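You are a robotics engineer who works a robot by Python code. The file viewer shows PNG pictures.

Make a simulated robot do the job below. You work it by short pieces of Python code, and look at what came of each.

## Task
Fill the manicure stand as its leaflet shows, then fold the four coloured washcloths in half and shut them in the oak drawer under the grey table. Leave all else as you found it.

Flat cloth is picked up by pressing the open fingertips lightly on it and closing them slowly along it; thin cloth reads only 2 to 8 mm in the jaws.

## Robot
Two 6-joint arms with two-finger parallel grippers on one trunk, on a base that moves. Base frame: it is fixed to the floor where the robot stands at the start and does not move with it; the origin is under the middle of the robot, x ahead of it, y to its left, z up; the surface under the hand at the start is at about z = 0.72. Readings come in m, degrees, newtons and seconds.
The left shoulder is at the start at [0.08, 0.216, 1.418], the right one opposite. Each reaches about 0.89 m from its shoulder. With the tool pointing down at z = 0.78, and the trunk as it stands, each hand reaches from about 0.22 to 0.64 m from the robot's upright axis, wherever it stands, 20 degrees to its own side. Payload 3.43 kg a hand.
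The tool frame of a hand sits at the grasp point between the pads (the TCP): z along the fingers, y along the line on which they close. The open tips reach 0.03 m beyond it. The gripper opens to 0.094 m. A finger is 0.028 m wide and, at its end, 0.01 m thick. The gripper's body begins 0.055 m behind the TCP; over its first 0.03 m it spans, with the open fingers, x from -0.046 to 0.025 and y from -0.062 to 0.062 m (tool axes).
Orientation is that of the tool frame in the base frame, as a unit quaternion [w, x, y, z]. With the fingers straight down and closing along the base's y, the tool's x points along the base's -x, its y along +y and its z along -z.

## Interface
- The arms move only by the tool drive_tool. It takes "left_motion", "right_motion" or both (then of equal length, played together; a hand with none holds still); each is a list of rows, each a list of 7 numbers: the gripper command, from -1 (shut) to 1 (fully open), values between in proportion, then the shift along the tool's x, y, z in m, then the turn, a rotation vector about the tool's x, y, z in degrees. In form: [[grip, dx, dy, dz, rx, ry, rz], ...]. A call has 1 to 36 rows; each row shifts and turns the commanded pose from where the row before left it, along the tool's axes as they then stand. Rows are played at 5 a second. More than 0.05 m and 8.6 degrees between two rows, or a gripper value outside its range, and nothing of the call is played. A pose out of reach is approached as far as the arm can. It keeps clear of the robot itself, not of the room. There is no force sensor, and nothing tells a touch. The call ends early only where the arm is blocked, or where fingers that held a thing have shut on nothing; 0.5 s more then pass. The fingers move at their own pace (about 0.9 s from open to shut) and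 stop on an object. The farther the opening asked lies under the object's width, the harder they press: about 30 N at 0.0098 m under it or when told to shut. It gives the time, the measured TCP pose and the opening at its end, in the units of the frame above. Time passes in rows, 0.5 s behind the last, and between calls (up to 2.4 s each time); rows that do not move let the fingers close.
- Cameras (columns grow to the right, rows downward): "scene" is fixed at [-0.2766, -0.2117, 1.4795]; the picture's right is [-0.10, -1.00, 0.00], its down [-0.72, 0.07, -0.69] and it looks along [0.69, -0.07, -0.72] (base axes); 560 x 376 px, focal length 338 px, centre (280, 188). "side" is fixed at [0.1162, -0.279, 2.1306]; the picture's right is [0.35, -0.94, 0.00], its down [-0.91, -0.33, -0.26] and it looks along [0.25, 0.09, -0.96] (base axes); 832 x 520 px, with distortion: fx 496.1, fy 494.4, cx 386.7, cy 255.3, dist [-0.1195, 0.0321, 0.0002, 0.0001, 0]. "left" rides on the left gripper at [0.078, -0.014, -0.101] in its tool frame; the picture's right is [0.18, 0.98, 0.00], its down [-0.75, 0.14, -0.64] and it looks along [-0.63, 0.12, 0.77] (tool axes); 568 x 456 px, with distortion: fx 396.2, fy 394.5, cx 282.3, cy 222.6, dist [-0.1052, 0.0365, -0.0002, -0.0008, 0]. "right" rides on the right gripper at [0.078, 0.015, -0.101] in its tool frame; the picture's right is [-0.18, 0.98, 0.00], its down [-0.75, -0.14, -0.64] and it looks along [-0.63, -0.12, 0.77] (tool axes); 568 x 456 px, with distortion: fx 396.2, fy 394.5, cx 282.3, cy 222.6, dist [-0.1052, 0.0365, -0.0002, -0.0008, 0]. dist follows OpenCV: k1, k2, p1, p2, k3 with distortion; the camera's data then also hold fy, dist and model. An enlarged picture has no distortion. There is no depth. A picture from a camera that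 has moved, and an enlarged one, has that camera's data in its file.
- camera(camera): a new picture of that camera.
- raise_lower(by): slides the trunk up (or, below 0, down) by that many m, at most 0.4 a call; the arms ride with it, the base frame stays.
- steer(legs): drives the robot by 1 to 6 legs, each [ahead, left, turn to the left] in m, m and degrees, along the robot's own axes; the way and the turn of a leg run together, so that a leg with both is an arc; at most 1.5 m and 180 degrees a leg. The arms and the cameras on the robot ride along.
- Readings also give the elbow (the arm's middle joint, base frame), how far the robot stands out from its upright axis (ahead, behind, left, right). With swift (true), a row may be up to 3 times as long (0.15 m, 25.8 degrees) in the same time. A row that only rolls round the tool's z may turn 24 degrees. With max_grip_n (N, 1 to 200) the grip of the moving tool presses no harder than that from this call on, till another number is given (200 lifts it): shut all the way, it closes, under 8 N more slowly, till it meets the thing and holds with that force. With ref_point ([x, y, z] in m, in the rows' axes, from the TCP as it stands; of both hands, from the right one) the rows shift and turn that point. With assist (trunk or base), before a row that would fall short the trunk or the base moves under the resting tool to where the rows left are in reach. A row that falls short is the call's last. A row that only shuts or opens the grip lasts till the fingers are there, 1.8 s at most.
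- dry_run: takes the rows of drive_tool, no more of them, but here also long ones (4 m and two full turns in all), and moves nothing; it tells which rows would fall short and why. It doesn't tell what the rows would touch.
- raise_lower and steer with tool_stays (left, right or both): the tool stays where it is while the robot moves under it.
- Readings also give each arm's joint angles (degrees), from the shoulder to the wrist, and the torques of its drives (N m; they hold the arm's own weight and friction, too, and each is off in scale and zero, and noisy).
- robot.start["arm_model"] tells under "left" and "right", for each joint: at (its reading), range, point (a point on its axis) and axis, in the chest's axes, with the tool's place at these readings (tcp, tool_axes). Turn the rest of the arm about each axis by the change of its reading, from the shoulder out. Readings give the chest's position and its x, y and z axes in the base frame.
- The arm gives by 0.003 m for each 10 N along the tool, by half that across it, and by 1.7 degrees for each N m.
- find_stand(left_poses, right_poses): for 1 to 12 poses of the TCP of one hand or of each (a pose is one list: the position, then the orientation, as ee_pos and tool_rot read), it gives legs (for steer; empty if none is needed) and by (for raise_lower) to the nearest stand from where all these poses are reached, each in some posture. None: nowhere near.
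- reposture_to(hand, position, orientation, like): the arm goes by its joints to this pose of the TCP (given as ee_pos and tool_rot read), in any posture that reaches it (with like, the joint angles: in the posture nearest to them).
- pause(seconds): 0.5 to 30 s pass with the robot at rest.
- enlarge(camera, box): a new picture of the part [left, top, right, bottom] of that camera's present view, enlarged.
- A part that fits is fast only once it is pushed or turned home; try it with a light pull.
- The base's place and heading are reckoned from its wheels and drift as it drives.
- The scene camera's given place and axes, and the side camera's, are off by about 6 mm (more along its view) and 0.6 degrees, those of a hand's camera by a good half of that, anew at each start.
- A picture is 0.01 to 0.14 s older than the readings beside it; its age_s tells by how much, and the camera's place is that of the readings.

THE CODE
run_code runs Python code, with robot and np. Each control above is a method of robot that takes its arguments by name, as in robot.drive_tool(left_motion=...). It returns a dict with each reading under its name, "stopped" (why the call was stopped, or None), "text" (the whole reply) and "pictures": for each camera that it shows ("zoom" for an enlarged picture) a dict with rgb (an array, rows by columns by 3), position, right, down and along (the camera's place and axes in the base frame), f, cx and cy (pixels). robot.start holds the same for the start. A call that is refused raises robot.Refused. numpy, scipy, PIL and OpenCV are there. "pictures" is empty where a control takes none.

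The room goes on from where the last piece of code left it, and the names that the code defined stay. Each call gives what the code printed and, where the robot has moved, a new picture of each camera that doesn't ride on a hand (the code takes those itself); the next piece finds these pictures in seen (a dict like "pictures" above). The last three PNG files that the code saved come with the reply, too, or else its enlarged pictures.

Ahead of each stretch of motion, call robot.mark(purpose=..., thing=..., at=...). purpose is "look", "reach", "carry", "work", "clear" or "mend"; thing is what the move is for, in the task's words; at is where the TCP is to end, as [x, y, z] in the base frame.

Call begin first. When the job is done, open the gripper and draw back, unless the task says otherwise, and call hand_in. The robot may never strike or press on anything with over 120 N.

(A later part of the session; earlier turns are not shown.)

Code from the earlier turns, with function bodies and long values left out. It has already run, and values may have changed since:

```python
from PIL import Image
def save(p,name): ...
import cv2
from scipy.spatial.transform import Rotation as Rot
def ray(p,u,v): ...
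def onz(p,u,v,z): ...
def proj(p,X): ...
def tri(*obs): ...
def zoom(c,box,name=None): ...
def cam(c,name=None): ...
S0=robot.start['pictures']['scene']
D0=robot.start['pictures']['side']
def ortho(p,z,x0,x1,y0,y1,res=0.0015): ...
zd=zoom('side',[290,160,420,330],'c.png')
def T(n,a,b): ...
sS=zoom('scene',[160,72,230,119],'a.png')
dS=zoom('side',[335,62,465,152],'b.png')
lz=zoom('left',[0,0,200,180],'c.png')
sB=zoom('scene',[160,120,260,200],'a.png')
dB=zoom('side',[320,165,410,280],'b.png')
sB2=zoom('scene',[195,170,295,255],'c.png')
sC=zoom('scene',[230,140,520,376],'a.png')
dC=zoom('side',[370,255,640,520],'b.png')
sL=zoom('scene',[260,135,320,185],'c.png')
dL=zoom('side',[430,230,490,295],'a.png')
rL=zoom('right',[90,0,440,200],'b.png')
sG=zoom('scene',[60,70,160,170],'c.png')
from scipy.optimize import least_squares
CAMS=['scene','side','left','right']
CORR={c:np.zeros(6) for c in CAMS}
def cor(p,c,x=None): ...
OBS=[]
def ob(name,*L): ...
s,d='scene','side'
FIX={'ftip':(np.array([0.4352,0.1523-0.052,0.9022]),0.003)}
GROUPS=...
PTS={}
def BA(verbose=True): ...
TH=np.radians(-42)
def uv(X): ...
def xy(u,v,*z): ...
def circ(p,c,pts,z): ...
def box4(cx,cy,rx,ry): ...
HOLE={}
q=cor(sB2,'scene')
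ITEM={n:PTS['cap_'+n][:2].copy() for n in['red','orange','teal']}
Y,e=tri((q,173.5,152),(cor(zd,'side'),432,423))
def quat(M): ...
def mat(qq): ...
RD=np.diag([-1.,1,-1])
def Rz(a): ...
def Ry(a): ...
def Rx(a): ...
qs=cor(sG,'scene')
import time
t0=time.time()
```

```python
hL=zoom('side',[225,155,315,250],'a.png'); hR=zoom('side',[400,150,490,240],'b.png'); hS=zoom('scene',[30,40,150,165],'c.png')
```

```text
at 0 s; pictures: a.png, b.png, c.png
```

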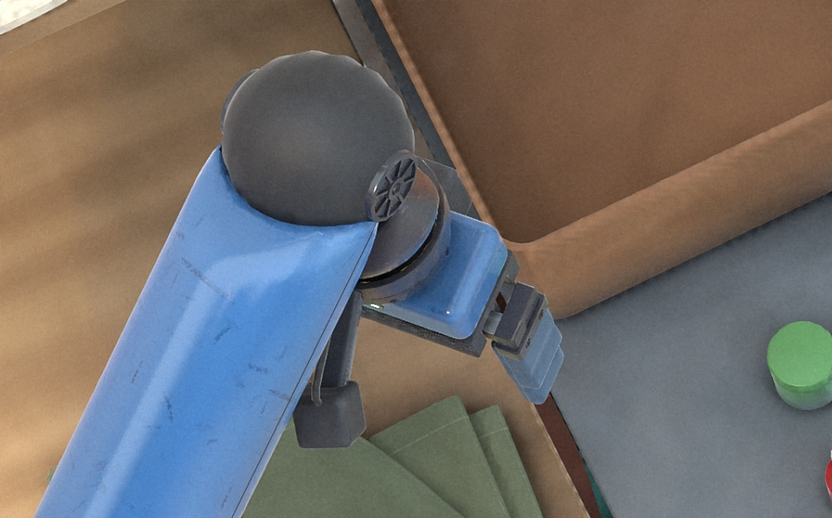

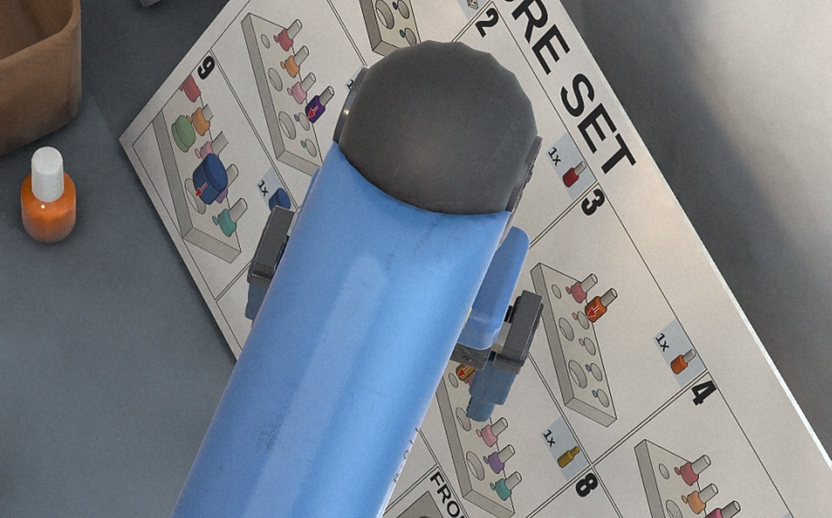

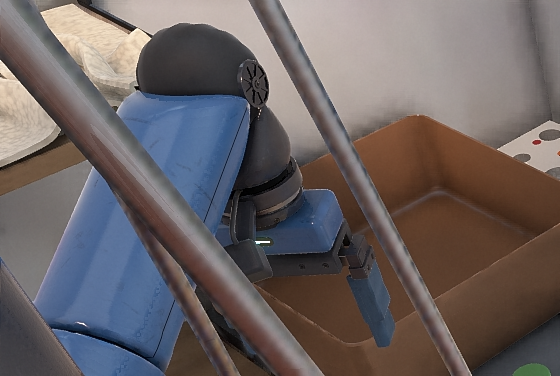

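```python
bD=zoom('side',[225,275,385,390],'a.png'); bS=zoom('scene',[110,220,310,376],'b.png'); 
Image.fromarray(cv2.resize(np.asarray(D0['rgb']).astype(np.uint8),None,fx=1.6,fy=1.6,interpolation=cv2.INTER_CUBIC)).save('c.png')
```

```text
at 0 s; pictures: a.png, b.png, c.png
```

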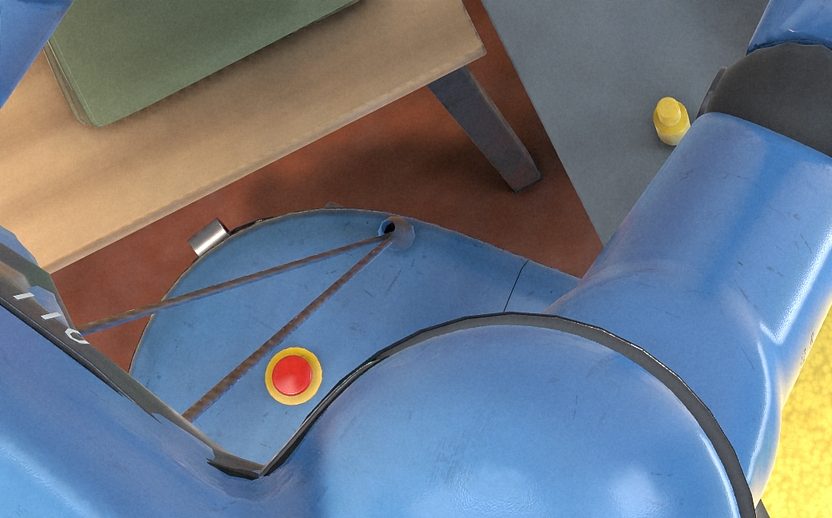

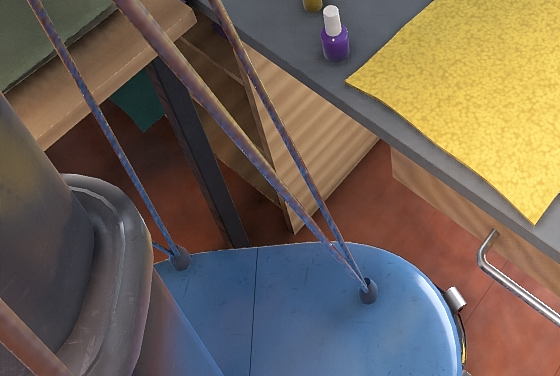

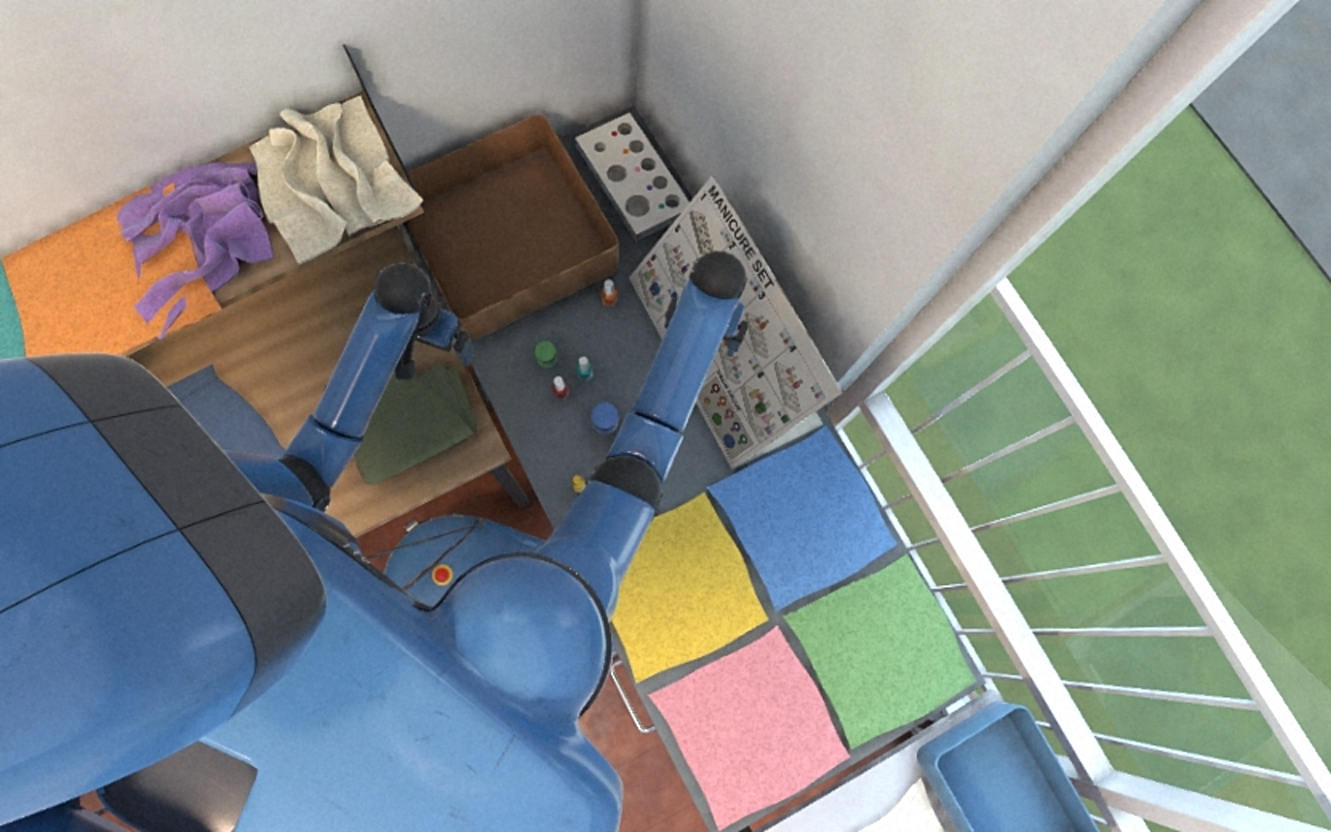

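```python
qD=cor(bD,'side');qS=cor(bS,'scene')
print('anchor',tri((qD,396,232),(qS,180,258)))
print('anchor R',onz(qS,368,292,0.29))
for u,v in [(133,360),(165,295),(230,232),(330,210),(420,218),(528,260),(580,278),(207,235)]:
    X=onz(qD,u,v,0.25);print('side',X,np.hypot(*X[:2]).round(3))
for u,v in [(256,248),(340,241),(400,258),(440,295),(460,340),(463,372),(457,297)]:
    X=onz(qS,u,v,0.25);print('scene',X,np.hypot(*X[:2]).round(3))
for n,X in [('bench foot',onz(qD,517,192,0)),('bench foot',onz(qD,541,178,0)),('cab',onz(qS,294,234,0)),('cab2',onz(qS,380,140,0)),('bench corner',tri((qD,485,52),(qS,192,12))[0])]:
    print(n,X,uv(X),np.hypot(*X[:2]).round(3))
q1=cor(sC,'scene');q2=cor(dC,'side')
for n,a,b in [('hL',(151,297),(178,306)),('hR',(217,350),(213,378))]:
    X,e=tri((q1,*a),(q2,*b));print(n,X,uv(X),e)
lS=zoom('scene',[250,50,360,150],'a.png');lD=zoom('side',[420,100,540,270],'b.png')
hD=zoom('side',[370,395,430,470],'c.png')
```

```text
anchor (array([0.2251, 0.114 , 0.279 ]), [0.0017, 0.0017])
anchor R [ 0.1459 -0.1553  0.29  ]
side [0.0501 0.286  0.25  ] 0.29
side [0.1094 0.2832 0.25  ] 0.304
side [0.1778 0.2529 0.25  ] 0.309
side [0.2249 0.1794 0.25  ] 0.288
side [0.2453 0.1036 0.25  ] 0.266
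side [0.244  0.0025 0.25  ] 0.244
side [ 0.2451 -0.0451  0.25  ] 0.249
side [0.1686 0.2704 0.25  ] 0.319
scene [0.2408 0.012  0.25  ] 0.241
scene [ 0.2388 -0.1138  0.25  ] 0.265
scene [ 0.2043 -0.2026  0.25  ] 0.288
scene [ 0.1453 -0.2571  0.25  ] 0.295
scene [ 0.0822 -0.2791  0.25  ] 0.291
scene [ 0.0415 -0.2786  0.25  ] 0.282
scene [ 0.1401 -0.2813  0.25  ] 0.314
bench foot [0.3186 0.0747 0.    ] [0.1868 0.2687 0.    ] 0.327
bench foot [0.3395 0.0577 0.    ] [0.2137 0.27   0.    ] 0.344
cab [ 0.3642 -0.0096  0.    ] [0.2771 0.2366 0.    ] 0.364
cab2 [ 0.5383 -0.1751  0.    ] [0.5172 0.2301 0.    ] 0.566
bench corner [0.3297 0.0131 0.7182] [0.2363 0.2303 0.7182] 0.33
hL [ 0.0414 -0.2914  0.6514] [ 0.2258 -0.1889  0.6514] [0.0018, 0.0018]
hR [-0.0388 -0.3782  0.6367] [ 0.2243 -0.307   0.6367] [0.0017, 0.0017]
at 0 s; pictures: a.png, b.png, c.png
```

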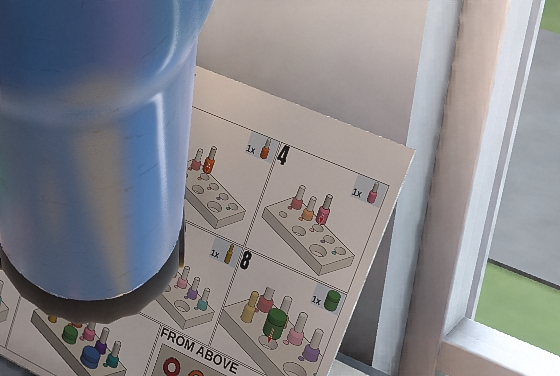

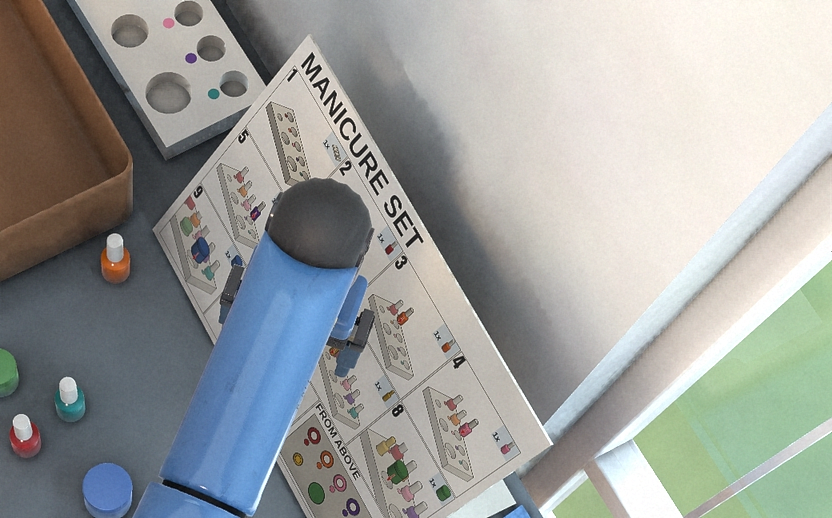

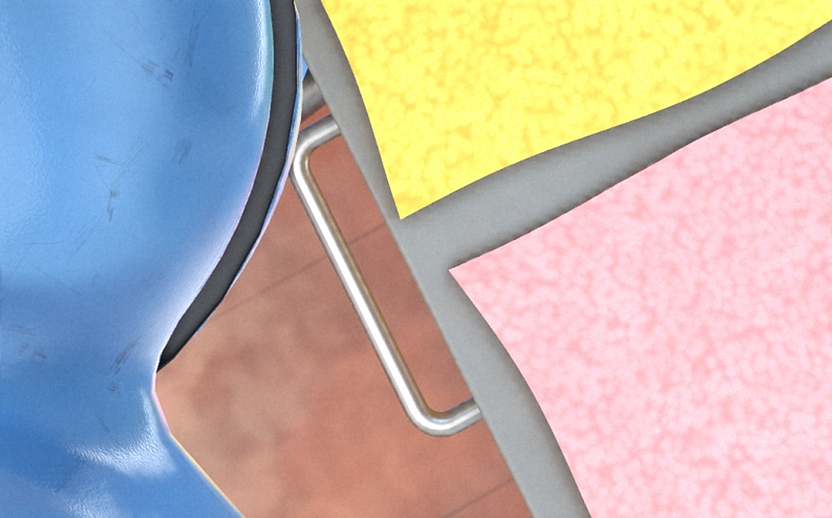

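```python
X,e=tri((cor(lS,'scene'),414,150),(cor(lD,'side'),551,444));print('leaf TR',uv(X),e)
print('leaf TL',uv(onz(cor(lD,'side'),309,35,X[2])))
qd=cor(D0,'side')
for u,v in [(336,71),(386,148),(387,165),(345,78),(255,107),(290,200),(330,184)]: print('tub',uv(onz(qd,u,v,0.827)))
for u,v in [(265,130),(232,60),(216,28),(185,163)]: print('shelf',uv(onz(qd,u,v,1.0)))
print('shelf corner',[uv(a) if i==0 else a for i,a in enumerate(tri((cor(S0,'scene'),44,68),(qd,265,128)))])
AM=robot.start['arm_model']
def fk(h,q,full=False):
    m=AM[h];Rm=np.eye(3);t=np.zeros(3);pts=[]
    for i in range(7):
        p=np.array(m['point'][i]);pts.append(Rm@p+t)
        a=np.array(m['axis'][i])
        if not a.any(): continue
        Ri=Rot.from_rotvec(a/np.linalg.norm(a)*np.radians(q[i]-m['at'][i])).as_matrix()
        t=Rm@(p-Ri@p)+t;Rm=Rm@Ri
    P=Rm@np.array(m['tcp'])+t;M=Rm@np.array(m['tool_axes']).T
    return (P,M,pts) if full else (P,M)
LO=np.array(AM['left']['range'])[:,0];HI=np.array(AM['left']['range'])[:,1]
def ik_all(h,P,M):
    # P,M in chest frame ; analytic (idealised), returns list of joint vectors
    sgn=1 if h=='left' else -1
    S=np.array([0.0797,0.2157*sgn,0.0002]);L1=0.3643;L2=0.3197
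    W=P-0.205*M[:,2];dv=W-S;az=np.degrees(np.arctan2(dv[1],dv[0]));r=np.hypot(dv[0],dv[1]);D=np.linalg.norm(dv)
    if D>L1+L2: return []
    el=np.degrees(np.arccos(np.clip((D*D-L1*L1-L2*L2)/(2*L1*L2),-1,1)))
    a=np.degrees(np.arctan2(r,-dv[2]))-np.degrees(np.arctan2(L2*np.sin(np.radians(el)),L1+L2*np.cos(np.radians(el))))
    return az,a,el
for h in ['left','right']:
    P,M,pts=fk(h,AM[h]['at'],True);print(h,ik_all(h,P,M),AM[h]['at'])
    print(fk(h,[0,0,0,90,0,0,0],True))
```

```text
leaf TR [0.7348 0.0196 0.9801] [0.0005, 0.0005]
leaf TL [0.7472 0.4394 0.9801]
tub [0.5815 0.7945 0.827 ]
tub [0.5928 0.4836 0.827 ]
tub [0.5697 0.4337 0.827 ]
tub [0.5946 0.7579 0.827 ]
tub [0.3078 0.7963 0.827 ]
tub [0.2764 0.4665 0.827 ]
tub [0.3982 0.4571 0.827 ]
shelf [0.2994 0.5969 1.    ]
shelf [0.3052 0.8449 1.    ]
shelf [0.3056 0.972  1.    ]
shelf [0.0787 0.6103 1.    ]
shelf corner [array([0.2695, 0.5801, 1.0627]), [0.0344, 0.0344]]
left (np.float64(-10.116918314619289), np.float64(8.026035971094274), np.float64(96.58229941939045)) [-10.1, 2.18, 0.0, 109.07, 0.01, -111.13, 10.16]
(array([ 0.6393,  0.2156, -0.3991]), array([[ 0.0003,  0.    ,  1.    ],
       [ 0.0001,  1.    , -0.    ],
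       [-1.    ,  0.0001,  0.0003]]), [array([0.0796, 0.2157, 0.1021]), array([0.0797, 0.2157, 0.0002]), array([ 0.0797,  0.2156, -0.1085]), array([ 0.1167,  0.2156, -0.3622]), array([ 0.2184,  0.2157, -0.3992]), array([ 0.4343,  0.2157, -0.3992]), array([ 0.5043,  0.2156, -0.3991])])
right (np.float64(-3.6072179165201352), np.float64(33.31872461225535), np.float64(61.49340351528721)) [3.62, 27.49, 0.0, 73.95, -0.07, -101.38, -3.61]
(array([ 0.6393, -0.2156, -0.3991]), array([[ 0.0002, -0.0001,  1.    ],
       [-0.    ,  1.    ,  0.0001],
       [-1.    , -0.    ,  0.0002]]), [array([ 0.0796, -0.2156,  0.1021]), array([ 0.0797, -0.2156,  0.0002]), array([ 0.0797, -0.2156, -0.1085]), array([ 0.1168, -0.2156, -0.3622]), array([ 0.2184, -0.2156, -0.3992]), array([ 0.4343, -0.2156, -0.3992]), array([ 0.5043, -0.2156, -0.3991])])
at 0 s; pictures: none, as the robot has not moved
```

```python
R0T=np.array([[0,0,1.],[0,1,0],[-1,0,0]])  # tool axes (columns) with forearm along +x, j5=j6=j7=0
def ik(h,P,M,branch=-1):
    sgn=1 if h=='left' else -1
    S=np.array([0.0797,0.2157*sgn,0.0002]);L1=0.3643;L2=0.3197
    W=P-0.205*M[:,2];dv=W-S;az=np.degrees(np.arctan2(dv[1],dv[0]));r=np.hypot(dv[0],dv[1]);D=np.linalg.norm(dv)
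    if D>L1+L2: return None
    el=np.degrees(np.arccos(np.clip((D*D-L1*L1-L2*L2)/(2*L1*L2),-1,1)))
    a=np.degrees(np.arctan2(r,-dv[2]))-np.degrees(np.arctan2(L2*np.sin(np.radians(el)),L1+L2*np.cos(np.radians(el))))
    j2=a-5.84;j4=el+12.49
    F=Rz(az)@Ry(-(j2+j4-90))
    Q=F.T@M@R0T.T      # = Rx(a5) Ry(-j6) Rx(a7)
    a5,b,a7=Rot.from_matrix(Q).as_euler('XYX',degrees=True)   # b in 0..180 => j6=-b
    if branch>0: a5,b,a7=a5+180,-b,a7+180
    w=lambda x:(x+180)%360-180
    return np.array([az*sgn,j2,0,j4,w(-sgn*a5),-b,w(-sgn*a7)]),D
for h in['left','right']:
    qq=[20,30,0,80,25,-70,140];print(ik(h,*fk(h,qq)))
def chestT(bx,by,hd,z): return np.array([bx,by,z]),Rz(hd)
def toolR(az,t,camup=True):
    # fingers lean t deg from straight down towards azimuth az (base deg)
    M=Rz(az)@Ry(-t)@RD
    return M@Rz(180) if camup else M
def boxpts(x0,x1,y0,y1,z0,z1,st=0.012):
    g=[np.linspace(a,b,max(2,int(np.ceil((b-a)/st))+1)) for a,b in[(x0,x1),(y0,y1),(z0,z1)]]
    G=np.stack(np.meshgrid(*g,indexing='ij'),-1);m=np.ones(G.shape[:3],bool);m[1:-1,1:-1,1:-1]=False
    return G[m]
def handpts(h,w):
    sy=-1 if h=='left' else 1
    L=[]
    for s_ in(1,-1):
        a,b=sorted([s_*w/2,s_*(w/2+0.010)]);L.append(boxpts(-.009,.009,a,b,0.012,0.03,0.007))
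        a,b=sorted([s_*w/2,s_*(w/2+0.014)]);L.append(boxpts(-.014,.014,a,b,-0.04,0.012,0.008))
        a,b=sorted([s_*w/2,s_*(w/2+0.016)]);L.append(boxpts(-.018,.018,a,b,-0.07,-0.04))
    L.append(boxpts(-.046,.025,-.053,.053,-.115,-.055))
    L.append(boxpts(.06,.105,sy*.014-.02,sy*.014+.02,-.135,-.09))
    return np.vstack(L)
def armspheres(h,q):
    P,M,pts=fk(h,q,True);S=pts[1];W=pts[5];E=pts[3]
    sg=1 if h=='left' else -1
    ua=Rz(q[0]*sg)@Ry(-q[1])@np.array([0,0,-1.]);fa=Rz(q[0]*sg)@Ry(-q[1]-q[3])@np.array([0,0,-1.])
    C=[(S+ua*s_,0.058) for s_ in np.linspace(0,0.345,10)]+[(W-fa*s_,0.043 if s_<0.2 else 0.05) for s_ in np.linspace(0,0.30,12)]+[(E,0.055)]+[(W+M[:,2]*s_,0.04) for s_ in(0.03,0.06,0.09)]
    return np.array([c for c,r in C]),np.array([r for c,r in C])
def sdbox(P,lo,hi):
    dd=np.maximum(np.array(lo)-P,P-np.array(hi));return np.linalg.norm(np.maximum(dd,0),axis=1)+np.minimum(dd.max(1),0)
def sdcyl(P,c,r,z0,z1):
    dd=np.stack([np.hypot(P[:,0]-c[0],P[:,1]-c[1])-r,np.maximum(z0-P[:,2],P[:,2]-z1)],1);return np.linalg.norm(np.maximum(dd,0),axis=1)+np.minimum(dd.max(1),0)
UVM=Rz(42)
ZT=0.7195
DIM=dict(yellow=(0.0112,0.050,0.007,0.077),green=(0.02,0.039,0.02,0.039),blue=(0.024,0.043,0.024,0.043))
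for n in['red','orange','pink','purple','teal']: DIM[n]=(0.015,0.043,0.008,0.0745)
ORDER=['red','orange','pink','purple','teal','yellow','green','blue']
def env(P,placed,skip):
    U=P@UVM.T;D={}
    D['table']=sdbox(U,[0.245,-0.52,0.69],[0.80,0.80,0.72]);D['bench']=sdbox(U,[-1,0.228,0.69],[0.238,0.8,0.745])
    D['shelf']=sdbox(U,[-1,0.56,0.7],[0.29,0.8,1.15])
    D['tub']=sdbox(U,[0.258,0.452,0.7],[0.603,0.8,0.829]);D['wall']=np.minimum(0.80-U[:,0],0.80-U[:,1])
    D['stand']=sdbox(U,[0.647,0.508,0.7],[0.768,0.762,0.7495])
    a=np.arctan2(0.147,0.26);Lx=(U[:,0]-0.596)*np.sin(a)+(U[:,2]-0.72)*np.cos(a);Ln=(U[:,0]-0.596)*np.cos(a)-(U[:,2]-0.72)*np.sin(a)
    D['leaflet']=np.minimum(sdbox(np.stack([Lx,U[:,1],Ln],1),[0,0.018,0],[0.30,0.445,0.006]),sdbox(U,[0.59,0.018,0.7],[0.79,0.445,0.725]))
    for n in ORDER:
        if n==skip: continue
        c=HOLE[n] if n in placed else ITEM[n];z=ZT+(0.006 if n in placed else 0);r,hh,r2,h2=DIM[n]
        D[n]=np.minimum(sdcyl(P,c,r,z,z+hh),sdcyl(P,c,r2,z,z+h2))
    return D
_hp={}
def clear(h,P,M,ch,w,placed,skip,branch=-1):
    o,Rc=ch;r=ik(h,Rc.T@(P-o),Rc.T@M,branch)
    if r is None: return None
    q,Dw=r
    key=(h,round(w,3))
    if key not in _hp:_hp[key]=handpts(h,w)
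    H=_hp[key]@M.T+P;C,rad=armspheres(h,q);C=C@Rc.T+o
    E=env(np.vstack([H,C]),placed,skip);n=len(H)
    hand={k:v[:n].min() for k,v in E.items()};arm={k:(v[n:]-rad).min() for k,v in E.items()}
    kh=min(hand,key=hand.get);ka=min(arm,key=arm.get)
    jm=np.delete(np.minimum(q-LO,HI-q),2).min()
    return dict(q=q,D=Dw,hand=hand[kh],kh=kh,arm=arm[ka],ka=ka,jm=jm)
GZ=dict(yellow=0.064,green=0.029,blue=0.032);GZ.update({n:0.062 for n in ORDER[:5]})
GOFF=0.014
def show(c): return 'q=%s D=%.3f hand %.3f %s arm %.3f %s jm %.0f'%(c['q'].round(0),c['D'],c['hand'],c['kh'],c['arm'],c['ka'],c['jm']) if c else None
for i,n in enumerate(ORDER):
    best=[]
    for t in [0,10,20,30,40,45,50,55]:
      for az in [-42,-30,-20,-10,0,10]:
        for z in [1.05,1.1,1.15,1.2,1.25,1.3]:
            M=toolR(az,t);G=np.r_[HOLE[n],ZT+0.006+GZ[n]];P=G-GOFF*M[:,2]
            if ik('left',Rz(62)@(P-[0,0,z]),Rz(62)@M) is None: continue
            c=clear('left',P,M,chestT(0,0,-62,z),2*DIM[n][2]+0.012,ORDER[:i],n)
            if c and c['D']<0.67 and c['jm']>5 and c['hand']>0.006 and c['arm']>0.015: best.append((z,t,az,c))
    print(n)
    for t in sorted({b[1] for b in best}):
        B=[b for b in best if b[1]==t];zm=max(b[0] for b in B);b=max([b for b in B if b[0]==zm],key=lambda b:min(b[3]['hand'],b[3]['arm']))
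        print('  t',t,'z',zm,'az',b[2],show(b[3]))
```

```text
(array([ 19.993 ,  30.0068,   0.    ,  80.0048,  25.0035, -69.9942, 140.0002]), np.float64(0.5692159614239999))
(array([ 19.9821,  29.9984,   0.    ,  80.0278,  24.9905, -70.0068, 140.0165]), np.float64(0.5691399994603767))
red
  t 50 z 1.1 az 10 q=[  61.   58.    0.   36.  -12.  -46. -165.] D=0.669 hand 0.017 tub arm 0.031 tub jm 7
orange
  t 40 z 1.1 az 10 q=[  58.   57.    0.   43.  -10.  -62. -165.] D=0.660 hand 0.013 red arm 0.037 tub jm 7
  t 45 z 1.15 az 10 q=[  58.   53.    0.   41.  -13.  -50. -162.] D=0.663 hand 0.013 red arm 0.053 tub jm 10
  t 50 z 1.15 az 10 q=[  58.   49.    0.   45.  -15.  -46. -160.] D=0.656 hand 0.012 red arm 0.038 tub jm 12
  t 55 z 1.15 az 10 q=[  57.   46.    0.   48.  -18.  -42. -158.] D=0.651 hand 0.012 red arm 0.029 tub jm 14
pink
  t 30 z 1.15 az 10 q=[  55.   58.    0.   37.   -9.  -66. -162.] D=0.668 hand 0.012 orange arm 0.058 wall jm 10
  t 40 z 1.2 az 10 q=[  55.   49.    0.   41.  -14.  -52. -158.] D=0.663 hand 0.013 orange arm 0.060 leaflet jm 14
  t 45 z 1.2 az 10 q=[  54.   45.    0.   46.  -17.  -49. -156.] D=0.655 hand 0.013 orange arm 0.052 leaflet jm 16
  t 50 z 1.25 az -10 q=[ 59.  43.   0.  38.  11. -32. 166.] D=0.667 hand 0.007 tub arm 0.029 tub jm 6
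  t 55 z 1.25 az 10 q=[  53.   43.    0.   36.  -32.  -29. -140.] D=0.670 hand 0.012 orange arm 0.037 tub jm 32
purple
  t 20 z 1.1 az 10 q=[  53.   61.    0.   42.   -6.  -84. -161.] D=0.661 hand 0.011 pink arm 0.044 wall jm 11
  t 30 z 1.2 az 10 q=[  52.   50.    0.   44.  -11.  -65. -158.] D=0.659 hand 0.012 pink arm 0.038 leaflet jm 14
  t 40 z 1.25 az 10 q=[  51.   43.    0.   43.  -18.  -50. -152.] D=0.660 hand 0.013 pink arm 0.023 leaflet jm 20
  t 45 z 1.25 az 10 q=[  50.   40.    0.   46.  -21.  -46. -149.] D=0.654 hand 0.012 pink arm 0.017 leaflet jm 23
  t 50 z 1.25 az 0 q=[  53.   36.    0.   52.  -12.  -39. -165.] D=0.644 hand 0.010 pink arm 0.031 leaflet jm 7
  t 55 z 1.3 az 0 q=[  52.   38.    0.   36.  -23.  -21. -153.] D=0.669 hand 0.006 tub arm 0.026 leaflet jm 19
teal
  t 30 z 1.25 az -30 q=[ 55.  44.   0.  46.  13. -62. 154.] D=0.655 hand 0.009 purple arm 0.043 leaflet jm 18
  t 40 z 1.3 az -30 q=[ 56.  40.   0.  40.  22. -45. 145.] D=0.664 hand 0.009 purple arm 0.042 leaflet jm 27
  t 45 z 1.3 az -30 q=[ 57.  37.   0.  43.  27. -41. 141.] D=0.660 hand 0.009 purple arm 0.031 tub jm 31
  t 50 z 1.3 az -30 q=[ 57.  35.   0.  44.  33. -37. 135.] D=0.658 hand 0.007 tub arm 0.020 tub jm 37
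yellow
green
blue
at 0 s; pictures: none, as the robot has not moved
```

```python
def scan(n,ts,azs,zs,goff,gz,up=(True,),b=(0,0,-62),top=4,dmax=0.672):
    i=ORDER.index(n);out=[]
    for cu in up:
     for t in ts:
      for az in azs:
        for z in zs:
            M=toolR(az,t,cu);G=np.r_[HOLE[n],ZT+0.006+gz];P=G-goff*M[:,2];ch=chestT(*b,z)
            r=ik('left',ch[1].T@(P-ch[0]),ch[1].T@M)
            if r is None or r[1]>dmax: continue
            c=clear('left',P,M,ch,2*DIM[n][2]+0.010,ORDER[:i],n)
            if c['jm']>4 and c['arm']>0.015: out.append((cu,t,az,z,c))
    print(n)
    for cu in up:
      for t in ts:
        B=[o for o in out if o[0]==cu and o[1]==t]
        if not B: continue
        o=max(B,key=lambda o:min(o[4]['hand'],0.012)+0.02*o[3]);print('  ',o[:4],show(o[4]))
zs=[1.05,1.1,1.15,1.2,1.25,1.3]
scan('yellow',[20,25,30,35,40],[-42,-30,-20,-10,10,20,30,40,48],zs,0.018,0.067,up=(True,False))
scan('green',[0,10,15,20,25],[-42,-30,-20,10,20,30],zs,0.024,0.034,up=(True,False))
scan('blue',[0,10,15,20,25],[-42,-30,-20,10,20,30],zs,0.024,0.036,up=(True,False))
scan('red',[40,45,50,55],[-30,-20,-15,-10,10,15,20],zs,0.018,0.064,up=(True,))
```

```text
yellow
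   (True, 25, -10, 1.05) q=[ 68.  67.   0.  39.   7. -82. 165.] D=0.666 hand 0.010 tub arm 0.034 tub jm 7
   (True, 30, 40, 1.05) q=[  60.   68.    0.   34.  -20.  -80. -139.] D=0.672 hand 0.010 tub arm 0.046 tub jm 32
   (True, 35, 40, 1.1) q=[  59.   62.    0.   37.  -24.  -73. -136.] D=0.668 hand 0.009 tub arm 0.055 tub jm 35
   (True, 40, 48, 1.05) q=[  57.   64.    0.   39.  -32.  -78. -128.] D=0.666 hand 0.019 tub arm 0.031 tub jm 37
   (False, 25, 10, 1.1) q=[ 65.  64.   0.  36.  -3. -75.   7.] D=0.670 hand 0.017 tub arm 0.052 tub jm 34
   (False, 30, 30, 1.1) q=[ 61.  62.   0.  38. -15. -75.  31.] D=0.667 hand 0.015 tub arm 0.054 tub jm 36
   (False, 35, 40, 1.1) q=[ 59.  62.   0.  37. -24. -73.  44.] D=0.668 hand 0.014 tub arm 0.055 tub jm 35
   (False, 40, 40, 1.15) q=[ 58.  58.   0.  34. -30. -64.  50.] D=0.672 hand 0.011 tub arm 0.049 tub jm 32
green
   (True, 15, 30, 1.1) q=[  59.   62.    0.   37.   -8.  -87. -148.] D=0.669 hand 0.002 stand arm 0.050 tub jm 24
   (True, 20, 30, 1.15) q=[  58.   56.    0.   39.  -11.  -79. -146.] D=0.665 hand 0.001 tub arm 0.045 tub jm 26
   (True, 25, 30, 1.2) q=[  57.   52.    0.   37.  -15.  -69. -142.] D=0.669 hand -0.001 tub arm 0.040 tub jm 30
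   (False, 15, 10, 1.15) q=[ 61.  59.   0.  34.  -3. -79.  11.] D=0.672 hand 0.002 stand arm 0.043 tub jm 32
   (False, 20, 10, 1.2) q=[ 60.  54.   0.  35.  -4. -70.  12.] D=0.670 hand 0.001 stand arm 0.036 tub jm 33
   (False, 25, 30, 1.2) q=[ 57.  52.   0.  37. -15. -69.  38.] D=0.669 hand 0.001 stand arm 0.040 tub jm 35
blue
   (True, 0, -42, 1.1) q=[  56.   62.    0.   39.    0. -101.  144.] D=0.666 hand 0.006 stand arm 0.064 tub jm 14
   (True, 10, -42, 1.2) q=[ 58.  51.   0.  43.   6. -86. 142.] D=0.660 hand 0.005 stand arm 0.047 tub jm 29
   (True, 15, -42, 1.25) q=[ 59.  48.   0.  39.  10. -76. 139.] D=0.666 hand 0.004 stand arm 0.038 tub jm 33
   (True, 20, 30, 1.25) q=[  52.   44.    0.   46.  -13.  -75. -138.] D=0.655 hand 0.003 stand arm 0.035 leaflet jm 34
   (True, 25, 30, 1.3) q=[  51.   43.    0.   37.  -18.  -62. -132.] D=0.669 hand 0.001 tub arm 0.026 leaflet jm 35
   (False, 0, -42, 1.1) q=[  56.   62.    0.   39.    0. -101.  -36.] D=0.666 hand 0.006 stand arm 0.064 tub jm 14
   (False, 10, -20, 1.25) q=[ 57.  51.   0.  34.   3. -75. -16.] D=0.672 hand 0.005 stand arm 0.048 tub jm 32
   (False, 15, -42, 1.25) q=[ 59.  48.   0.  39.  10. -76. -41.] D=0.666 hand 0.004 stand arm 0.038 tub jm 37
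   (False, 20, -30, 1.3) q=[ 59.  44.   0.  36.  10. -63. -31.] D=0.669 hand 0.003 stand arm 0.030 tub jm 34
   (False, 25, 20, 1.3) q=[ 52.  40.   0.  43. -14. -62.  34.] D=0.660 hand 0.003 stand arm 0.034 leaflet jm 41
red
   (True, 45, -15, 1.05) q=[ 67.  65.   0.  36.  17. -58. 156.] D=0.670 hand 0.016 tub arm 0.016 tub jm 16
   (True, 50, 10, 1.1) q=[  61.   57.    0.   39.  -11.  -48. -165.] D=0.665 hand 0.018 tub arm 0.028 tub jm 7
   (True, 55, 15, 1.1) q=[  59.   55.    0.   42.  -21.  -44. -155.] D=0.662 hand 0.019 tub arm 0.016 tub jm 17
at 0 s; pictures: none, as the robot has not moved
```

```python
B0=(0,0,-62)
def selfclear(P,M,ch,h='left'):
    # rough distance of hand to column / chest
    H=(handpts(h,0.04)[::7]@M.T+P-ch[0])@ch[1]
    return np.hypot(H[:,0],H[:,1]).min()
def scanpick(n,t,zs,goff,gz,cu=True,sign=1,b=B0):
    i=ORDER.index(n);print(n,t)
    for z in zs:
        out=[]
        for az in range(-180,180,10):
            M=toolR(az,t,cu);G=np.r_[ITEM[n],ZT+gz];P=G-goff*M[:,2];ch=chestT(*b,z)
            r=ik('left',ch[1].T@(P-ch[0]),ch[1].T@M)
            if r is None or r[1]>0.67 or np.delete(np.minimum(r[0]-LO,HI-r[0]),2).min()<6: continue
            if cu and r[0][6]*sign<0: continue
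            c=clear('left',P,M,ch,2*DIM[n][2]+0.024,ORDER[:i],n)
            if c['arm']>0.02 and c['hand']>0.008: out.append((az,c))
        if out:
            print('  z',z,[o[0] for o in out]);o=out[-1 if sign>0 else 0];print('       ',o[0],show(o[1]))
zs=[1.1,1.15,1.2,1.25,1.3,1.35]
for n,t in [('red',47),('orange',45),('pink',42),('purple',36),('teal',30)]: scanpick(n,t,zs,0.018,0.064)
for n in ORDER[:5]: scan(n,[30,35,40,45,48],[-35,-30,-25,-20,-15],np.arange(1.06,1.33,0.02).round(2),0.018,0.064,dmax=0.674)
```

```text
red 47
  z 1.2 [-70, -60, -50]
        -50 q=[ 85. -31.   0. 139.  44. -91. 115.] D=0.310 hand 0.025 green arm 0.096 bench jm 8
  z 1.25 [-70, -60, -50, -40, -30, -20]
        -20 q=[ 59. -43.   0. 135.  17. -48. 157.] D=0.330 hand 0.027 green arm 0.098 bench jm 12
  z 1.3 [-80, -70, -60, -50, -40, -30, -20]
        -20 q=[ 59. -42.   0. 126.  19. -40. 154.] D=0.378 hand 0.027 green arm 0.098 bench jm 18
  z 1.35 [-90, -80, -70, -60, -50, -40, -30, -20]
        -20 q=[ 59. -39.   0. 116.  23. -33. 149.] D=0.426 hand 0.027 green arm 0.098 bench jm 23
orange 45
pink 42
  z 1.2 [-100, -90]
        -90 q=[ 44. -27.   0. 140.  40. -95. 118.] D=0.306 hand 0.024 blue arm 0.073 yellow jm 7
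  z 1.25 [-110, -100, -90, -80, -70, -60]
        -60 q=[ 23. -39.   0. 137.  16. -58. 155.] D=0.323 hand 0.011 yellow arm 0.051 yellow jm 10
  z 1.3 [-120, -110, -100, -90, -80, -70, -60]
        -60 q=[ 23. -39.   0. 127.  18. -50. 152.] D=0.370 hand 0.011 yellow arm 0.051 yellow jm 20
  z 1.35 [-140, -130, -120, -110, -100, -90, -80, -70, -60]
        -60 q=[ 23. -37.   0. 117.  21. -42. 148.] D=0.418 hand 0.011 yellow arm 0.051 yellow jm 24
purple 36
  z 1.25 [-130, -120, -110]
        -110 q=[ 23. -44.   0. 141.  34. -85. 109.] D=0.302 hand 0.021 yellow arm 0.069 yellow jm 6
  z 1.3 [-150, -140, -130, -120, -110, -100, -90]
        -90 q=[  2. -50.   0. 133.  22. -53. 142.] D=0.341 hand 0.027 yellow arm 0.082 yellow jm 14
  z 1.35 [-160, -150, -140, -130, -120, -110, -100, -90]
        -90 q=[  2. -47.   0. 123.  24. -46. 138.] D=0.391 hand 0.027 yellow arm 0.082 yellow jm 19
teal 30
  z 1.2 [-60, -50, -40, -30]
        -30 q=[ 53. -19.   0. 140.  10. -92. 162.] D=0.305 hand 0.031 green arm 0.061 bench jm 7
  z 1.25 [-80, -70, -60, -50, -40, -30]
        -30 q=[ 53. -22.   0. 133.  10. -82. 160.] D=0.344 hand 0.031 green arm 0.107 bench jm 12
  z 1.3 [-100, -90, -80, -70, -60, -50, -40, -30]
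        -30 q=[ 53. -24.   0. 124.  11. -73. 159.] D=0.385 hand 0.031 green arm 0.111 green jm 13
  z 1.35 [-110, -100, -90, -80, -70, -60, -50, -40, -30]
        -30 q=[ 53. -24.   0. 115.  11. -64. 157.] D=0.427 hand 0.031 green arm 0.111 green jm 15
red
   (True, 45, -15, np.float64(1.06)) q=[ 67.  64.   0.  34.  17. -56. 156.] D=0.672 hand 0.016 tub arm 0.024 tub jm 16
   (True, 48, -15, np.float64(1.08)) q=[ 67.  61.   0.  36.  19. -52. 154.] D=0.670 hand 0.009 tub arm 0.025 tub jm 18
orange
   (True, 35, -15, np.float64(1.12)) q=[ 63.  62.   0.  32.  11. -61. 161.] D=0.674 hand 0.013 red arm 0.059 tub jm 11
   (True, 40, -15, np.float64(1.16)) q=[ 64.  57.   0.  33.  13. -52. 159.] D=0.673 hand 0.013 red arm 0.048 tub jm 13
   (True, 45, -15, np.float64(1.18)) q=[ 64.  53.   0.  35.  17. -46. 156.] D=0.671 hand 0.013 red arm 0.037 tub jm 16
   (True, 48, -30, np.float64(1.14)) q=[ 68.  56.   0.  35.  33. -54. 134.] D=0.671 hand 0.012 tub arm 0.025 tub jm 33
pink
   (True, 30, -15, np.float64(1.18)) q=[ 60.  57.   0.  34.   7. -62. 166.] D=0.672 hand 0.012 orange arm 0.070 tub jm 6
   (True, 35, -15, np.float64(1.22)) q=[ 60.  53.   0.  33.   9. -52. 163.] D=0.673 hand 0.013 orange arm 0.059 tub jm 9
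   (True, 40, -15, np.float64(1.24)) q=[ 60.  49.   0.  34.  12. -45. 161.] D=0.672 hand 0.013 orange arm 0.049 tub jm 11
   (True, 45, -25, np.float64(1.24)) q=[ 63.  49.   0.  33.  27. -43. 140.] D=0.673 hand 0.012 orange arm 0.033 tub jm 31
   (True, 48, -30, np.float64(1.22)) q=[ 65.  48.   0.  37.  33. -47. 133.] D=0.668 hand 0.012 orange arm 0.025 tub jm 35
purple
   (True, 30, -30, np.float64(1.24)) q=[ 59.  52.   0.  33.  15. -59. 148.] D=0.674 hand 0.012 pink arm 0.067 tub jm 24
   (True, 35, -15, np.float64(1.28)) q=[ 56.  47.   0.  34.   7. -46. 167.] D=0.672 hand 0.013 pink arm 0.060 tub jm 5
   (True, 40, -15, np.float64(1.3)) q=[ 57.  45.   0.  32.  10. -38. 164.] D=0.674 hand 0.013 pink arm 0.049 tub jm 8
   (True, 45, -20, np.float64(1.3)) q=[ 58.  42.   0.  35.  20. -35. 151.] D=0.671 hand 0.013 pink arm 0.036 tub jm 21
   (True, 48, -25, np.float64(1.3)) q=[ 60.  42.   0.  33.  32. -33. 137.] D=0.673 hand 0.012 tub arm 0.027 tub jm 31
teal
   (True, 30, -30, np.float64(1.3)) q=[ 55.  47.   0.  33.  14. -52. 151.] D=0.674 hand 0.012 purple arm 0.044 leaflet jm 21
   (True, 35, -25, np.float64(1.32)) q=[ 55.  43.   0.  34.  15. -44. 155.] D=0.672 hand 0.012 purple arm 0.036 leaflet jm 17
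   (True, 40, -30, np.float64(1.32)) q=[ 56.  41.   0.  36.  23. -42. 143.] D=0.670 hand 0.012 purple arm 0.043 leaflet jm 29
   (True, 45, -25, np.float64(1.32)) q=[ 56.  36.   0.  42.  22. -37. 148.] D=0.662 hand 0.012 purple arm 0.034 leaflet jm 24
   (True, 48, -25, np.float64(1.32)) q=[ 56.  35.   0.  43.  26. -34. 145.] D=0.660 hand 0.012 tub arm 0.028 tub jm 27
at 0 s; pictures: none, as the robot has not moved
```

```python
for n in ORDER[:5]: scan(n,[15,20,25,30,35,40,45,50],[-40,-30,-20,-10,0,10,15,20,30,40],np.arange(1.06,1.33,0.04).round(2).tolist(),0.018,0.064,up=(False,),dmax=0.672)
zs=[1.15,1.2,1.25,1.3,1.35]
print('--- cam up, negative roll')
for n,t in [('red',48),('orange',45),('pink',40),('purple',35)]: scanpick(n,t,zs,0.018,0.064,True,-1)
print('--- cam under')
for n,t in [('red',45),('orange',40),('pink',30),('purple',25),('teal',25)]: scanpick(n,t,zs,0.018,0.064,False,-1)
```

```text
0.666 hand 0.016 red arm 0.063 tub jm 37
   (False, 45, 10, 1.18) q=[ 58.  52.   0.  37. -14. -46.  20.] D=0.669 hand 0.016 red arm 0.057 tub jm 35
   (False, 50, 10, 1.18) q=[ 58.  49.   0.  42. -17. -42.  22.] D=0.662 hand 0.015 red arm 0.048 tub jm 40
pink
   (False, 25, -10, 1.1) q=[ 59.  63.   0.  39.   3. -76.  -7.] D=0.666 hand 0.012 orange arm 0.064 tub jm 37
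   (False, 30, -10, 1.18) q=[ 59.  56.   0.  36.   4. -62.  -8.] D=0.670 hand 0.013 tub arm 0.072 tub jm 34
   (False, 35, 0, 1.22) q=[ 57.  52.   0.  35.  -4. -52.   6.] D=0.671 hand 0.014 orange arm 0.068 tub jm 33
   (False, 40, 10, 1.22) q=[ 55.  49.   0.  39. -15. -50.  23.] D=0.666 hand 0.016 orange arm 0.061 leaflet jm 37
   (False, 45, 10, 1.22) q=[ 54.  45.   0.  44. -17. -47.  25.] D=0.659 hand 0.016 orange arm 0.053 leaflet jm 42
   (False, 50, 10, 1.22) q=[ 54.  42.   0.  47. -21. -42.  28.] D=0.654 hand 0.015 orange arm 0.046 leaflet jm 45
purple
   (False, 15, -20, 1.06) q=[ 56.  68.   0.  36.   4. -90. -13.] D=0.670 hand 0.010 pink arm 0.049 wall jm 25
   (False, 20, -30, 1.14) q=[ 57.  61.   0.  37.   9. -79. -26.] D=0.669 hand 0.012 pink arm 0.061 wall jm 35
   (False, 25, -10, 1.22) q=[ 55.  53.   0.  36.   2. -64.  -4.] D=0.670 hand 0.012 pink arm 0.065 wall jm 34
   (False, 30, -10, 1.22) q=[ 55.  48.   0.  45.   2. -63.  -4.] D=0.657 hand 0.013 pink arm 0.066 leaflet jm 43
   (False, 35, 0, 1.26) q=[ 53.  45.   0.  41.  -6. -52.  11.] D=0.663 hand 0.013 pink arm 0.047 leaflet jm 39
   (False, 40, 0, 1.26) q=[ 53.  41.   0.  46.  -8. -48.  12.] D=0.654 hand 0.009 tub arm 0.041 leaflet jm 44
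   (False, 45, 0, 1.3) q=[ 53.  41.   0.  37. -12. -34.  16.] D=0.668 hand 0.000 tub arm 0.036 leaflet jm 35
   (False, 50, 0, 1.3) q=[ 53.  38.   0.  39. -15. -29.  19.] D=0.665 hand -0.001 tub arm 0.031 leaflet jm 37
teal
   (False, 15, -40, 1.18) q=[ 54.  59.   0.  34.   8. -81. -32.] D=0.672 hand 0.013 purple arm 0.051 wall jm 32
   (False, 20, -40, 1.22) q=[ 55.  54.   0.  36.  11. -73. -35.] D=0.670 hand 0.012 purple arm 0.054 leaflet jm 34
   (False, 25, -30, 1.26) q=[ 54.  48.   0.  39.  10. -64. -25.] D=0.666 hand 0.012 purple arm 0.045 leaflet jm 37
   (False, 30, -20, 1.3) q=[ 53.  44.   0.  37.   7. -52. -14.] D=0.668 hand 0.004 tub arm 0.032 leaflet jm 35
   (False, 35, -10, 1.3) q=[ 51.  39.   0.  44.  -0. -49.   1.] D=0.658 hand -0.001 leaflet arm 0.017 leaflet jm 42
   (False, 40, -20, 1.3) q=[ 54.  36.   0.  47.  11. -45. -17.] D=0.653 hand -0.007 tub arm 0.028 leaflet jm 45
   (False, 45, -20, 1.3) q=[ 54.  34.   0.  50.  13. -40. -19.] D=0.648 hand -0.016 tub arm 0.026 leaflet jm 48
   (False, 50, -20, 1.3) q=[ 55.  31.   0.  51.  17. -35. -22.] D=0.645 hand -0.025 tub arm 0.025 leaflet jm 49
--- cam up, negative roll
red 48
  z 1.2 [20, 30, 40]
        20 q=[  11.  -32.    0.  139.  -45.  -88. -116.] D=0.308 hand 0.017 teal arm 0.054 bench jm 8
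  z 1.25 [-10, 0, 10, 20, 30, 40, 50]
        -10 q=[  42.  -44.    0.  135.  -11.  -44. -165.] D=0.331 hand 0.030 green arm 0.099 bench jm 7
  z 1.3 [-10, 0, 10, 20, 30, 40, 50, 60]
        -10 q=[  42.  -42.    0.  125.  -13.  -36. -163.] D=0.380 hand 0.030 green arm 0.099 bench jm 9
  z 1.35 [-10, 0, 10, 20, 30, 40, 50, 60, 70]
        -10 q=[  42.  -40.    0.  115.  -16.  -29. -159.] D=0.428 hand 0.030 green arm 0.099 bench jm 13
orange 45
  z 1.2 [40, 50, 60]
        40 q=[  34.    7.    0.  108.  -41.  -93. -122.] D=0.462 hand 0.011 tub arm 0.029 bench jm 22
  z 1.25 [40, 50, 60]
        40 q=[  34.    5.    0.  101.  -41.  -86. -116.] D=0.492 hand 0.011 tub arm 0.066 yellow jm 29
  z 1.3 [40, 50, 60]
        40 q=[  34.    4.    0.   92.  -42.  -80. -110.] D=0.525 hand 0.011 tub arm 0.083 teal jm 35
  z 1.35 [40, 50, 60]
        40 q=[  34.    5.    0.   83.  -43.  -73. -104.] D=0.560 hand 0.011 tub arm 0.083 teal jm 42
pink 40
  z 1.2 [-10, 0]
        -10 q=[ -20.  -26.    0.  140.  -38.  -98. -119.] D=0.305 hand 0.013 yellow arm 0.036 bench jm 7
  z 1.25 [-40, -30, -20, -10, 0, 10]
        -40 q=[  -1.  -38.    0.  137.  -17.  -62. -154.] D=0.321 hand 0.013 yellow arm 0.049 yellow jm 10
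  z 1.3 [-40, -30, -20, -10, 0, 10, 20]
        -40 q=[  -1.  -38.    0.  128.  -18.  -54. -151.] D=0.368 hand 0.013 yellow arm 0.049 yellow jm 19
  z 1.35 [-40, -30, -20, -10, 0, 10, 20, 30, 40]
        -40 q=[  -1.  -36.    0.  118.  -20.  -46. -147.] D=0.415 hand 0.013 yellow arm 0.049 yellow jm 25
purple 35
  z 1.25 [-50, -40, -30]
        -50 q=[ -60.  -43.    0.  141.  -33.  -86. -109.] D=0.301 hand 0.031 yellow arm 0.095 shelf jm 6
  z 1.3 [-70, -60, -50, -40, -30, -20, -10]
        -70 q=[ -41.  -49.    0.  133.  -22.  -56. -139.] D=0.340 hand 0.032 yellow arm 0.096 yellow jm 14
  z 1.35 [-70, -60, -50, -40, -30, -20, -10, 0]
        -70 q=[ -41.  -46.    0.  123.  -24.  -49. -136.] D=0.389 hand 0.032 yellow arm 0.096 yellow jm 20
--- cam under
red 45
  z 1.2 [-60, -50, 30, 40]
        -60 q=[  85.  -25.    0.  137.   46. -101.  -70.] D=0.321 hand 0.025 green arm 0.081 bench jm 10
  z 1.25 [-70, -60, -50, -40, -30, -20, -10, 0, 10, 30, 40]
        -70 q=[  86.  -22.    0.  126.   46. -102.  -82.] D=0.377 hand 0.021 teal arm 0.080 tub jm 13
  z 1.3 [-80, -70, -60, -50, -40, -30, -20, -10, 0, 10, 30, 40]
        -80 q=[  85.  -18.    0.  114.   45. -103.  -95.] D=0.434 hand 0.017 teal arm 0.067 tub jm 12
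  z 1.35 [-90, -80, -70, -60, -50, -40, -30, -20, -10, 0, 10, 30, 40, 70]
        -90 q=[  83.  -13.    0.  101.   43. -103. -106.] D=0.490 hand 0.014 tub arm 0.057 tub jm 12
orange 40
  z 1.2 [40, 50, 60]
        40 q=[ 36.   8.   0. 108. -36. -96.  56.] D=0.460 hand 0.011 tub arm 0.033 bench jm 19
  z 1.25 [40, 50, 60]
        40 q=[ 36.   6.   0. 102. -36. -89.  61.] D=0.488 hand 0.011 tub arm 0.070 yellow jm 26
  z 1.3 [40, 50, 60]
        40 q=[ 36.   5.   0.  94. -36. -82.  66.] D=0.520 hand 0.011 tub arm 0.088 tub jm 33
  z 1.35 [40, 50, 60]
        40 q=[ 36.   5.   0.  84. -38. -75.  72.] D=0.554 hand 0.011 tub arm 0.088 tub jm 40
pink 30
  z 1.2 [-100]
        -100 q=[  35.  -19.    0.  140.   30. -109.  -60.] D=0.305 hand 0.028 blue arm 0.052 bench jm 6
  z 1.25 [-110, -100, -90, -80, -70, -60, -50, -40, -30, -20, -10, 0, 10]
        -110 q=[  36.  -19.    0.  130.   31. -106.  -74.] D=0.356 hand 0.032 blue arm 0.089 bench jm 9
  z 1.3 [-130, -120, -110, -100, -90, -80, -70, -60, -50, -40, -30, -20, -10, 0, 10, 20, 30]
        -130 q=[  36.  -14.    0.  117.   31. -108.  -95.] D=0.419 hand 0.040 blue arm 0.096 blue jm 7
  z 1.35 [-140, -130, -120, -110, -100, -90, -80, -70, -60, -50, -40, -30, -20, -10, 0, 10, 20, 30, 40]
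        -140 q=[  34.  -11.    0.  106.   29. -105. -107.] D=0.469 hand 0.039 teal arm 0.096 blue jm 10
purple 25
  z 1.25 [-140, -130, -30, -20]
        -140 q=[  12.  -31.    0.  139.   26. -107.  -82.] D=0.309 hand 0.037 yellow arm 0.069 yellow jm 8
  z 1.3 [-160, -150, -140, -130, -120, -110, -100, -90, -80, -70, -60, -50, -40, -30, -20, -10, 0]
        -160 q=[  10.  -26.    0.  128.   25. -108. -102.] D=0.368 hand 0.043 yellow arm 0.068 yellow jm 7
  z 1.35 [-180, -170, -160, -150, -140, -130, -120, -110, -100, -90, -80, -70, -60, -50, -40, -30, -20, -10, 0, 10, 20]
        -180 q=[   6.  -22.    0.  116.   22. -108. -120.] D=0.426 hand 0.036 yellow arm 0.070 yellow jm 7
teal 25
  z 1.2 [-50, -40, -30, -20, -10, 0, 10, 20]
        -50 q=[  58.  -12.    0.  137.   18. -105.  -38.] D=0.323 hand 0.035 green arm 0.042 bench jm 10
  z 1.25 [-80, -70, -60, -50, -40, -30, -20, -10, 0, 10, 20, 30, 40]
        -80 q=[  63.   -9.    0.  124.   26. -108.  -71.] D=0.389 hand 0.047 blue arm 0.073 bench jm 7
  z 1.3 [-100, -90, -80, -70, -60, -50, -40, -30, -20, -10, 0, 10, 20, 30, 40, 50, 60]
        -100 q=[  63.   -6.    0.  111.   26. -109.  -93.] D=0.447 hand 0.020 tub arm 0.080 tub jm 6
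  z 1.35 [-120, -110, -100, -90, -80, -70, -60, -50, -40, -30, -20, -10, 0, 10, 20, 30, 40, 50, 60, 70, 80, 90]
        -120 q=[  61.   -1.    0.   98.   23. -108. -114.] D=0.505 hand 0.008 tub arm 0.074 tub jm 7
at 0 s; pictures: none, as the robot has not moved
```

```python
for n in ORDER[:2]: scan(n,[35,38,40,42,45,48,50],[-10,0,5,10,15,20,30],np.arange(1.04,1.25,0.02).round(2).tolist(),0.018,0.064,up=(False,),dmax=0.672)
zs=[1.2,1.25,1.3,1.35]
scanpick('yellow',28,zs,0.018,0.067,False,-1)
scanpick('green',15,zs,0.024,0.034,False,-1)
scanpick('blue',10,zs,0.024,0.036,False,-1)
```

```text
red
   (False, 42, 10, 1.04) q=[ 61.  66.   0.  35.  -8. -60.  12.] D=0.671 hand 0.022 tub arm 0.023 tub jm 33
   (False, 45, 10, 1.08) q=[ 61.  62.   0.  36. -10. -53.  13.] D=0.670 hand 0.020 tub arm 0.035 tub jm 34
   (False, 48, 10, 1.1) q=[ 61.  59.   0.  37. -11. -49.  15.] D=0.669 hand 0.019 tub arm 0.036 tub jm 35
   (False, 50, 10, 1.12) q=[ 61.  57.   0.  35. -12. -44.  16.] D=0.671 hand 0.019 tub arm 0.044 tub jm 33
orange
   (False, 35, 0, 1.12) q=[ 60.  60.   0.  36.  -1. -61.   2.] D=0.670 hand 0.014 red arm 0.066 tub jm 34
   (False, 38, 5, 1.14) q=[ 59.  57.   0.  37.  -6. -57.   9.] D=0.668 hand 0.015 red arm 0.065 tub jm 35
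   (False, 40, 5, 1.16) q=[ 59.  56.   0.  36.  -6. -52.  10.] D=0.669 hand 0.014 red arm 0.061 tub jm 34
   (False, 42, 10, 1.16) q=[ 58.  54.   0.  38. -12. -52.  18.] D=0.667 hand 0.016 red arm 0.062 tub jm 36
   (False, 45, 10, 1.18) q=[ 58.  52.   0.  37. -14. -46.  20.] D=0.669 hand 0.016 red arm 0.057 tub jm 35
   (False, 48, 10, 1.18) q=[ 58.  50.   0.  40. -15. -44.  21.] D=0.665 hand 0.015 red arm 0.052 tub jm 38
   (False, 50, 10, 1.2) q=[ 58.  50.   0.  36. -18. -38.  24.] D=0.670 hand 0.015 red arm 0.048 tub jm 34
yellow 28
  z 1.25 [-110, -10, 0]
        -110 q=[  39.  -34.    0.  140.   29. -103.  -79.] D=0.304 hand 0.052 table arm 0.132 bench jm 7
  z 1.3 [-130, -120, -110, -100, -90, -80, -70, -60, -50, -40, -30, -20, -10, 0, 10]
        -130 q=[  38.  -28.    0.  128.   28. -106.  -99.] D=0.365 hand 0.052 table arm 0.122 blue jm 9
  z 1.35 [-150, -140, -130, -120, -110, -100, -90, -80, -70, -60, -50, -40, -30, -20, -10, 0, 10, 20, 30]
        -150 q=[  33.  -23.    0.  116.   25. -107. -117.] D=0.425 hand 0.052 table arm 0.113 blue jm 8
green 15
  z 1.2 [-20, -10, 0, 10, 20]
        -20 q=[  64.  -12.    0.  134.    6. -108.  -19.] D=0.336 hand 0.025 table arm 0.040 bench jm 7
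  z 1.25 [-60, -50, -40, -30, -20, -10, 0, 10, 20, 30, 40, 50, 60]
        -60 q=[  70.  -10.    0.  123.   14. -106.  -63.] D=0.391 hand 0.017 tub arm 0.052 tub jm 9
  z 1.3 [-70, -60, -50, -40, -30, -20, -10, 0, 10, 20, 30, 40, 50, 60, 70, 80, 90, 100]
        -70 q=[  71.  -10.    0.  114.   15. -100.  -76.] D=0.435 hand 0.014 tub arm 0.047 tub jm 15
  z 1.35 [-70, -60, -50, -40, -30, -20, -10, 0, 10, 20, 30, 40, 50, 60, 70, 80, 90, 100, 110, 120, 130, 140, 150]
        -70 q=[ 71. -11.   0. 105.  15. -91. -78.] D=0.473 hand 0.014 tub arm 0.047 tub jm 24
blue 10
  z 1.25 [-90, -80, -70, -60, -50, -40, -30, -20, -10, 0, 10, 20]
        -90 q=[  35.  -14.    0.  127.    9. -108.  -59.] D=0.371 hand 0.028 table arm 0.081 bench jm 7
  z 1.3 [-140, -130, -120, -110, -100, -90, -80, -70, -60, -50, -40, -30, -20, -10, 0, 10, 20, 30, 40, 50, 60, 70]
        -140 q=[  35.  -10.    0.  115.   10. -108. -110.] D=0.431 hand 0.028 table arm 0.119 bench jm 7
  z 1.35 [-180, -170, -160, -150, -140, -130, -120, -110, -100, -90, -80, -70, -60, -50, -40, -30, -20, -10, 0, 10, 20, 30, 40, 50, 60, 70, 80, 90, 100, 110, 120, 170]
        -180 q=[  31.   -7.    0.  103.    5. -104. -149.] D=0.482 hand 0.028 table arm 0.132 table jm 11
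at 0 s; pictures: none, as the robot has not moved
```

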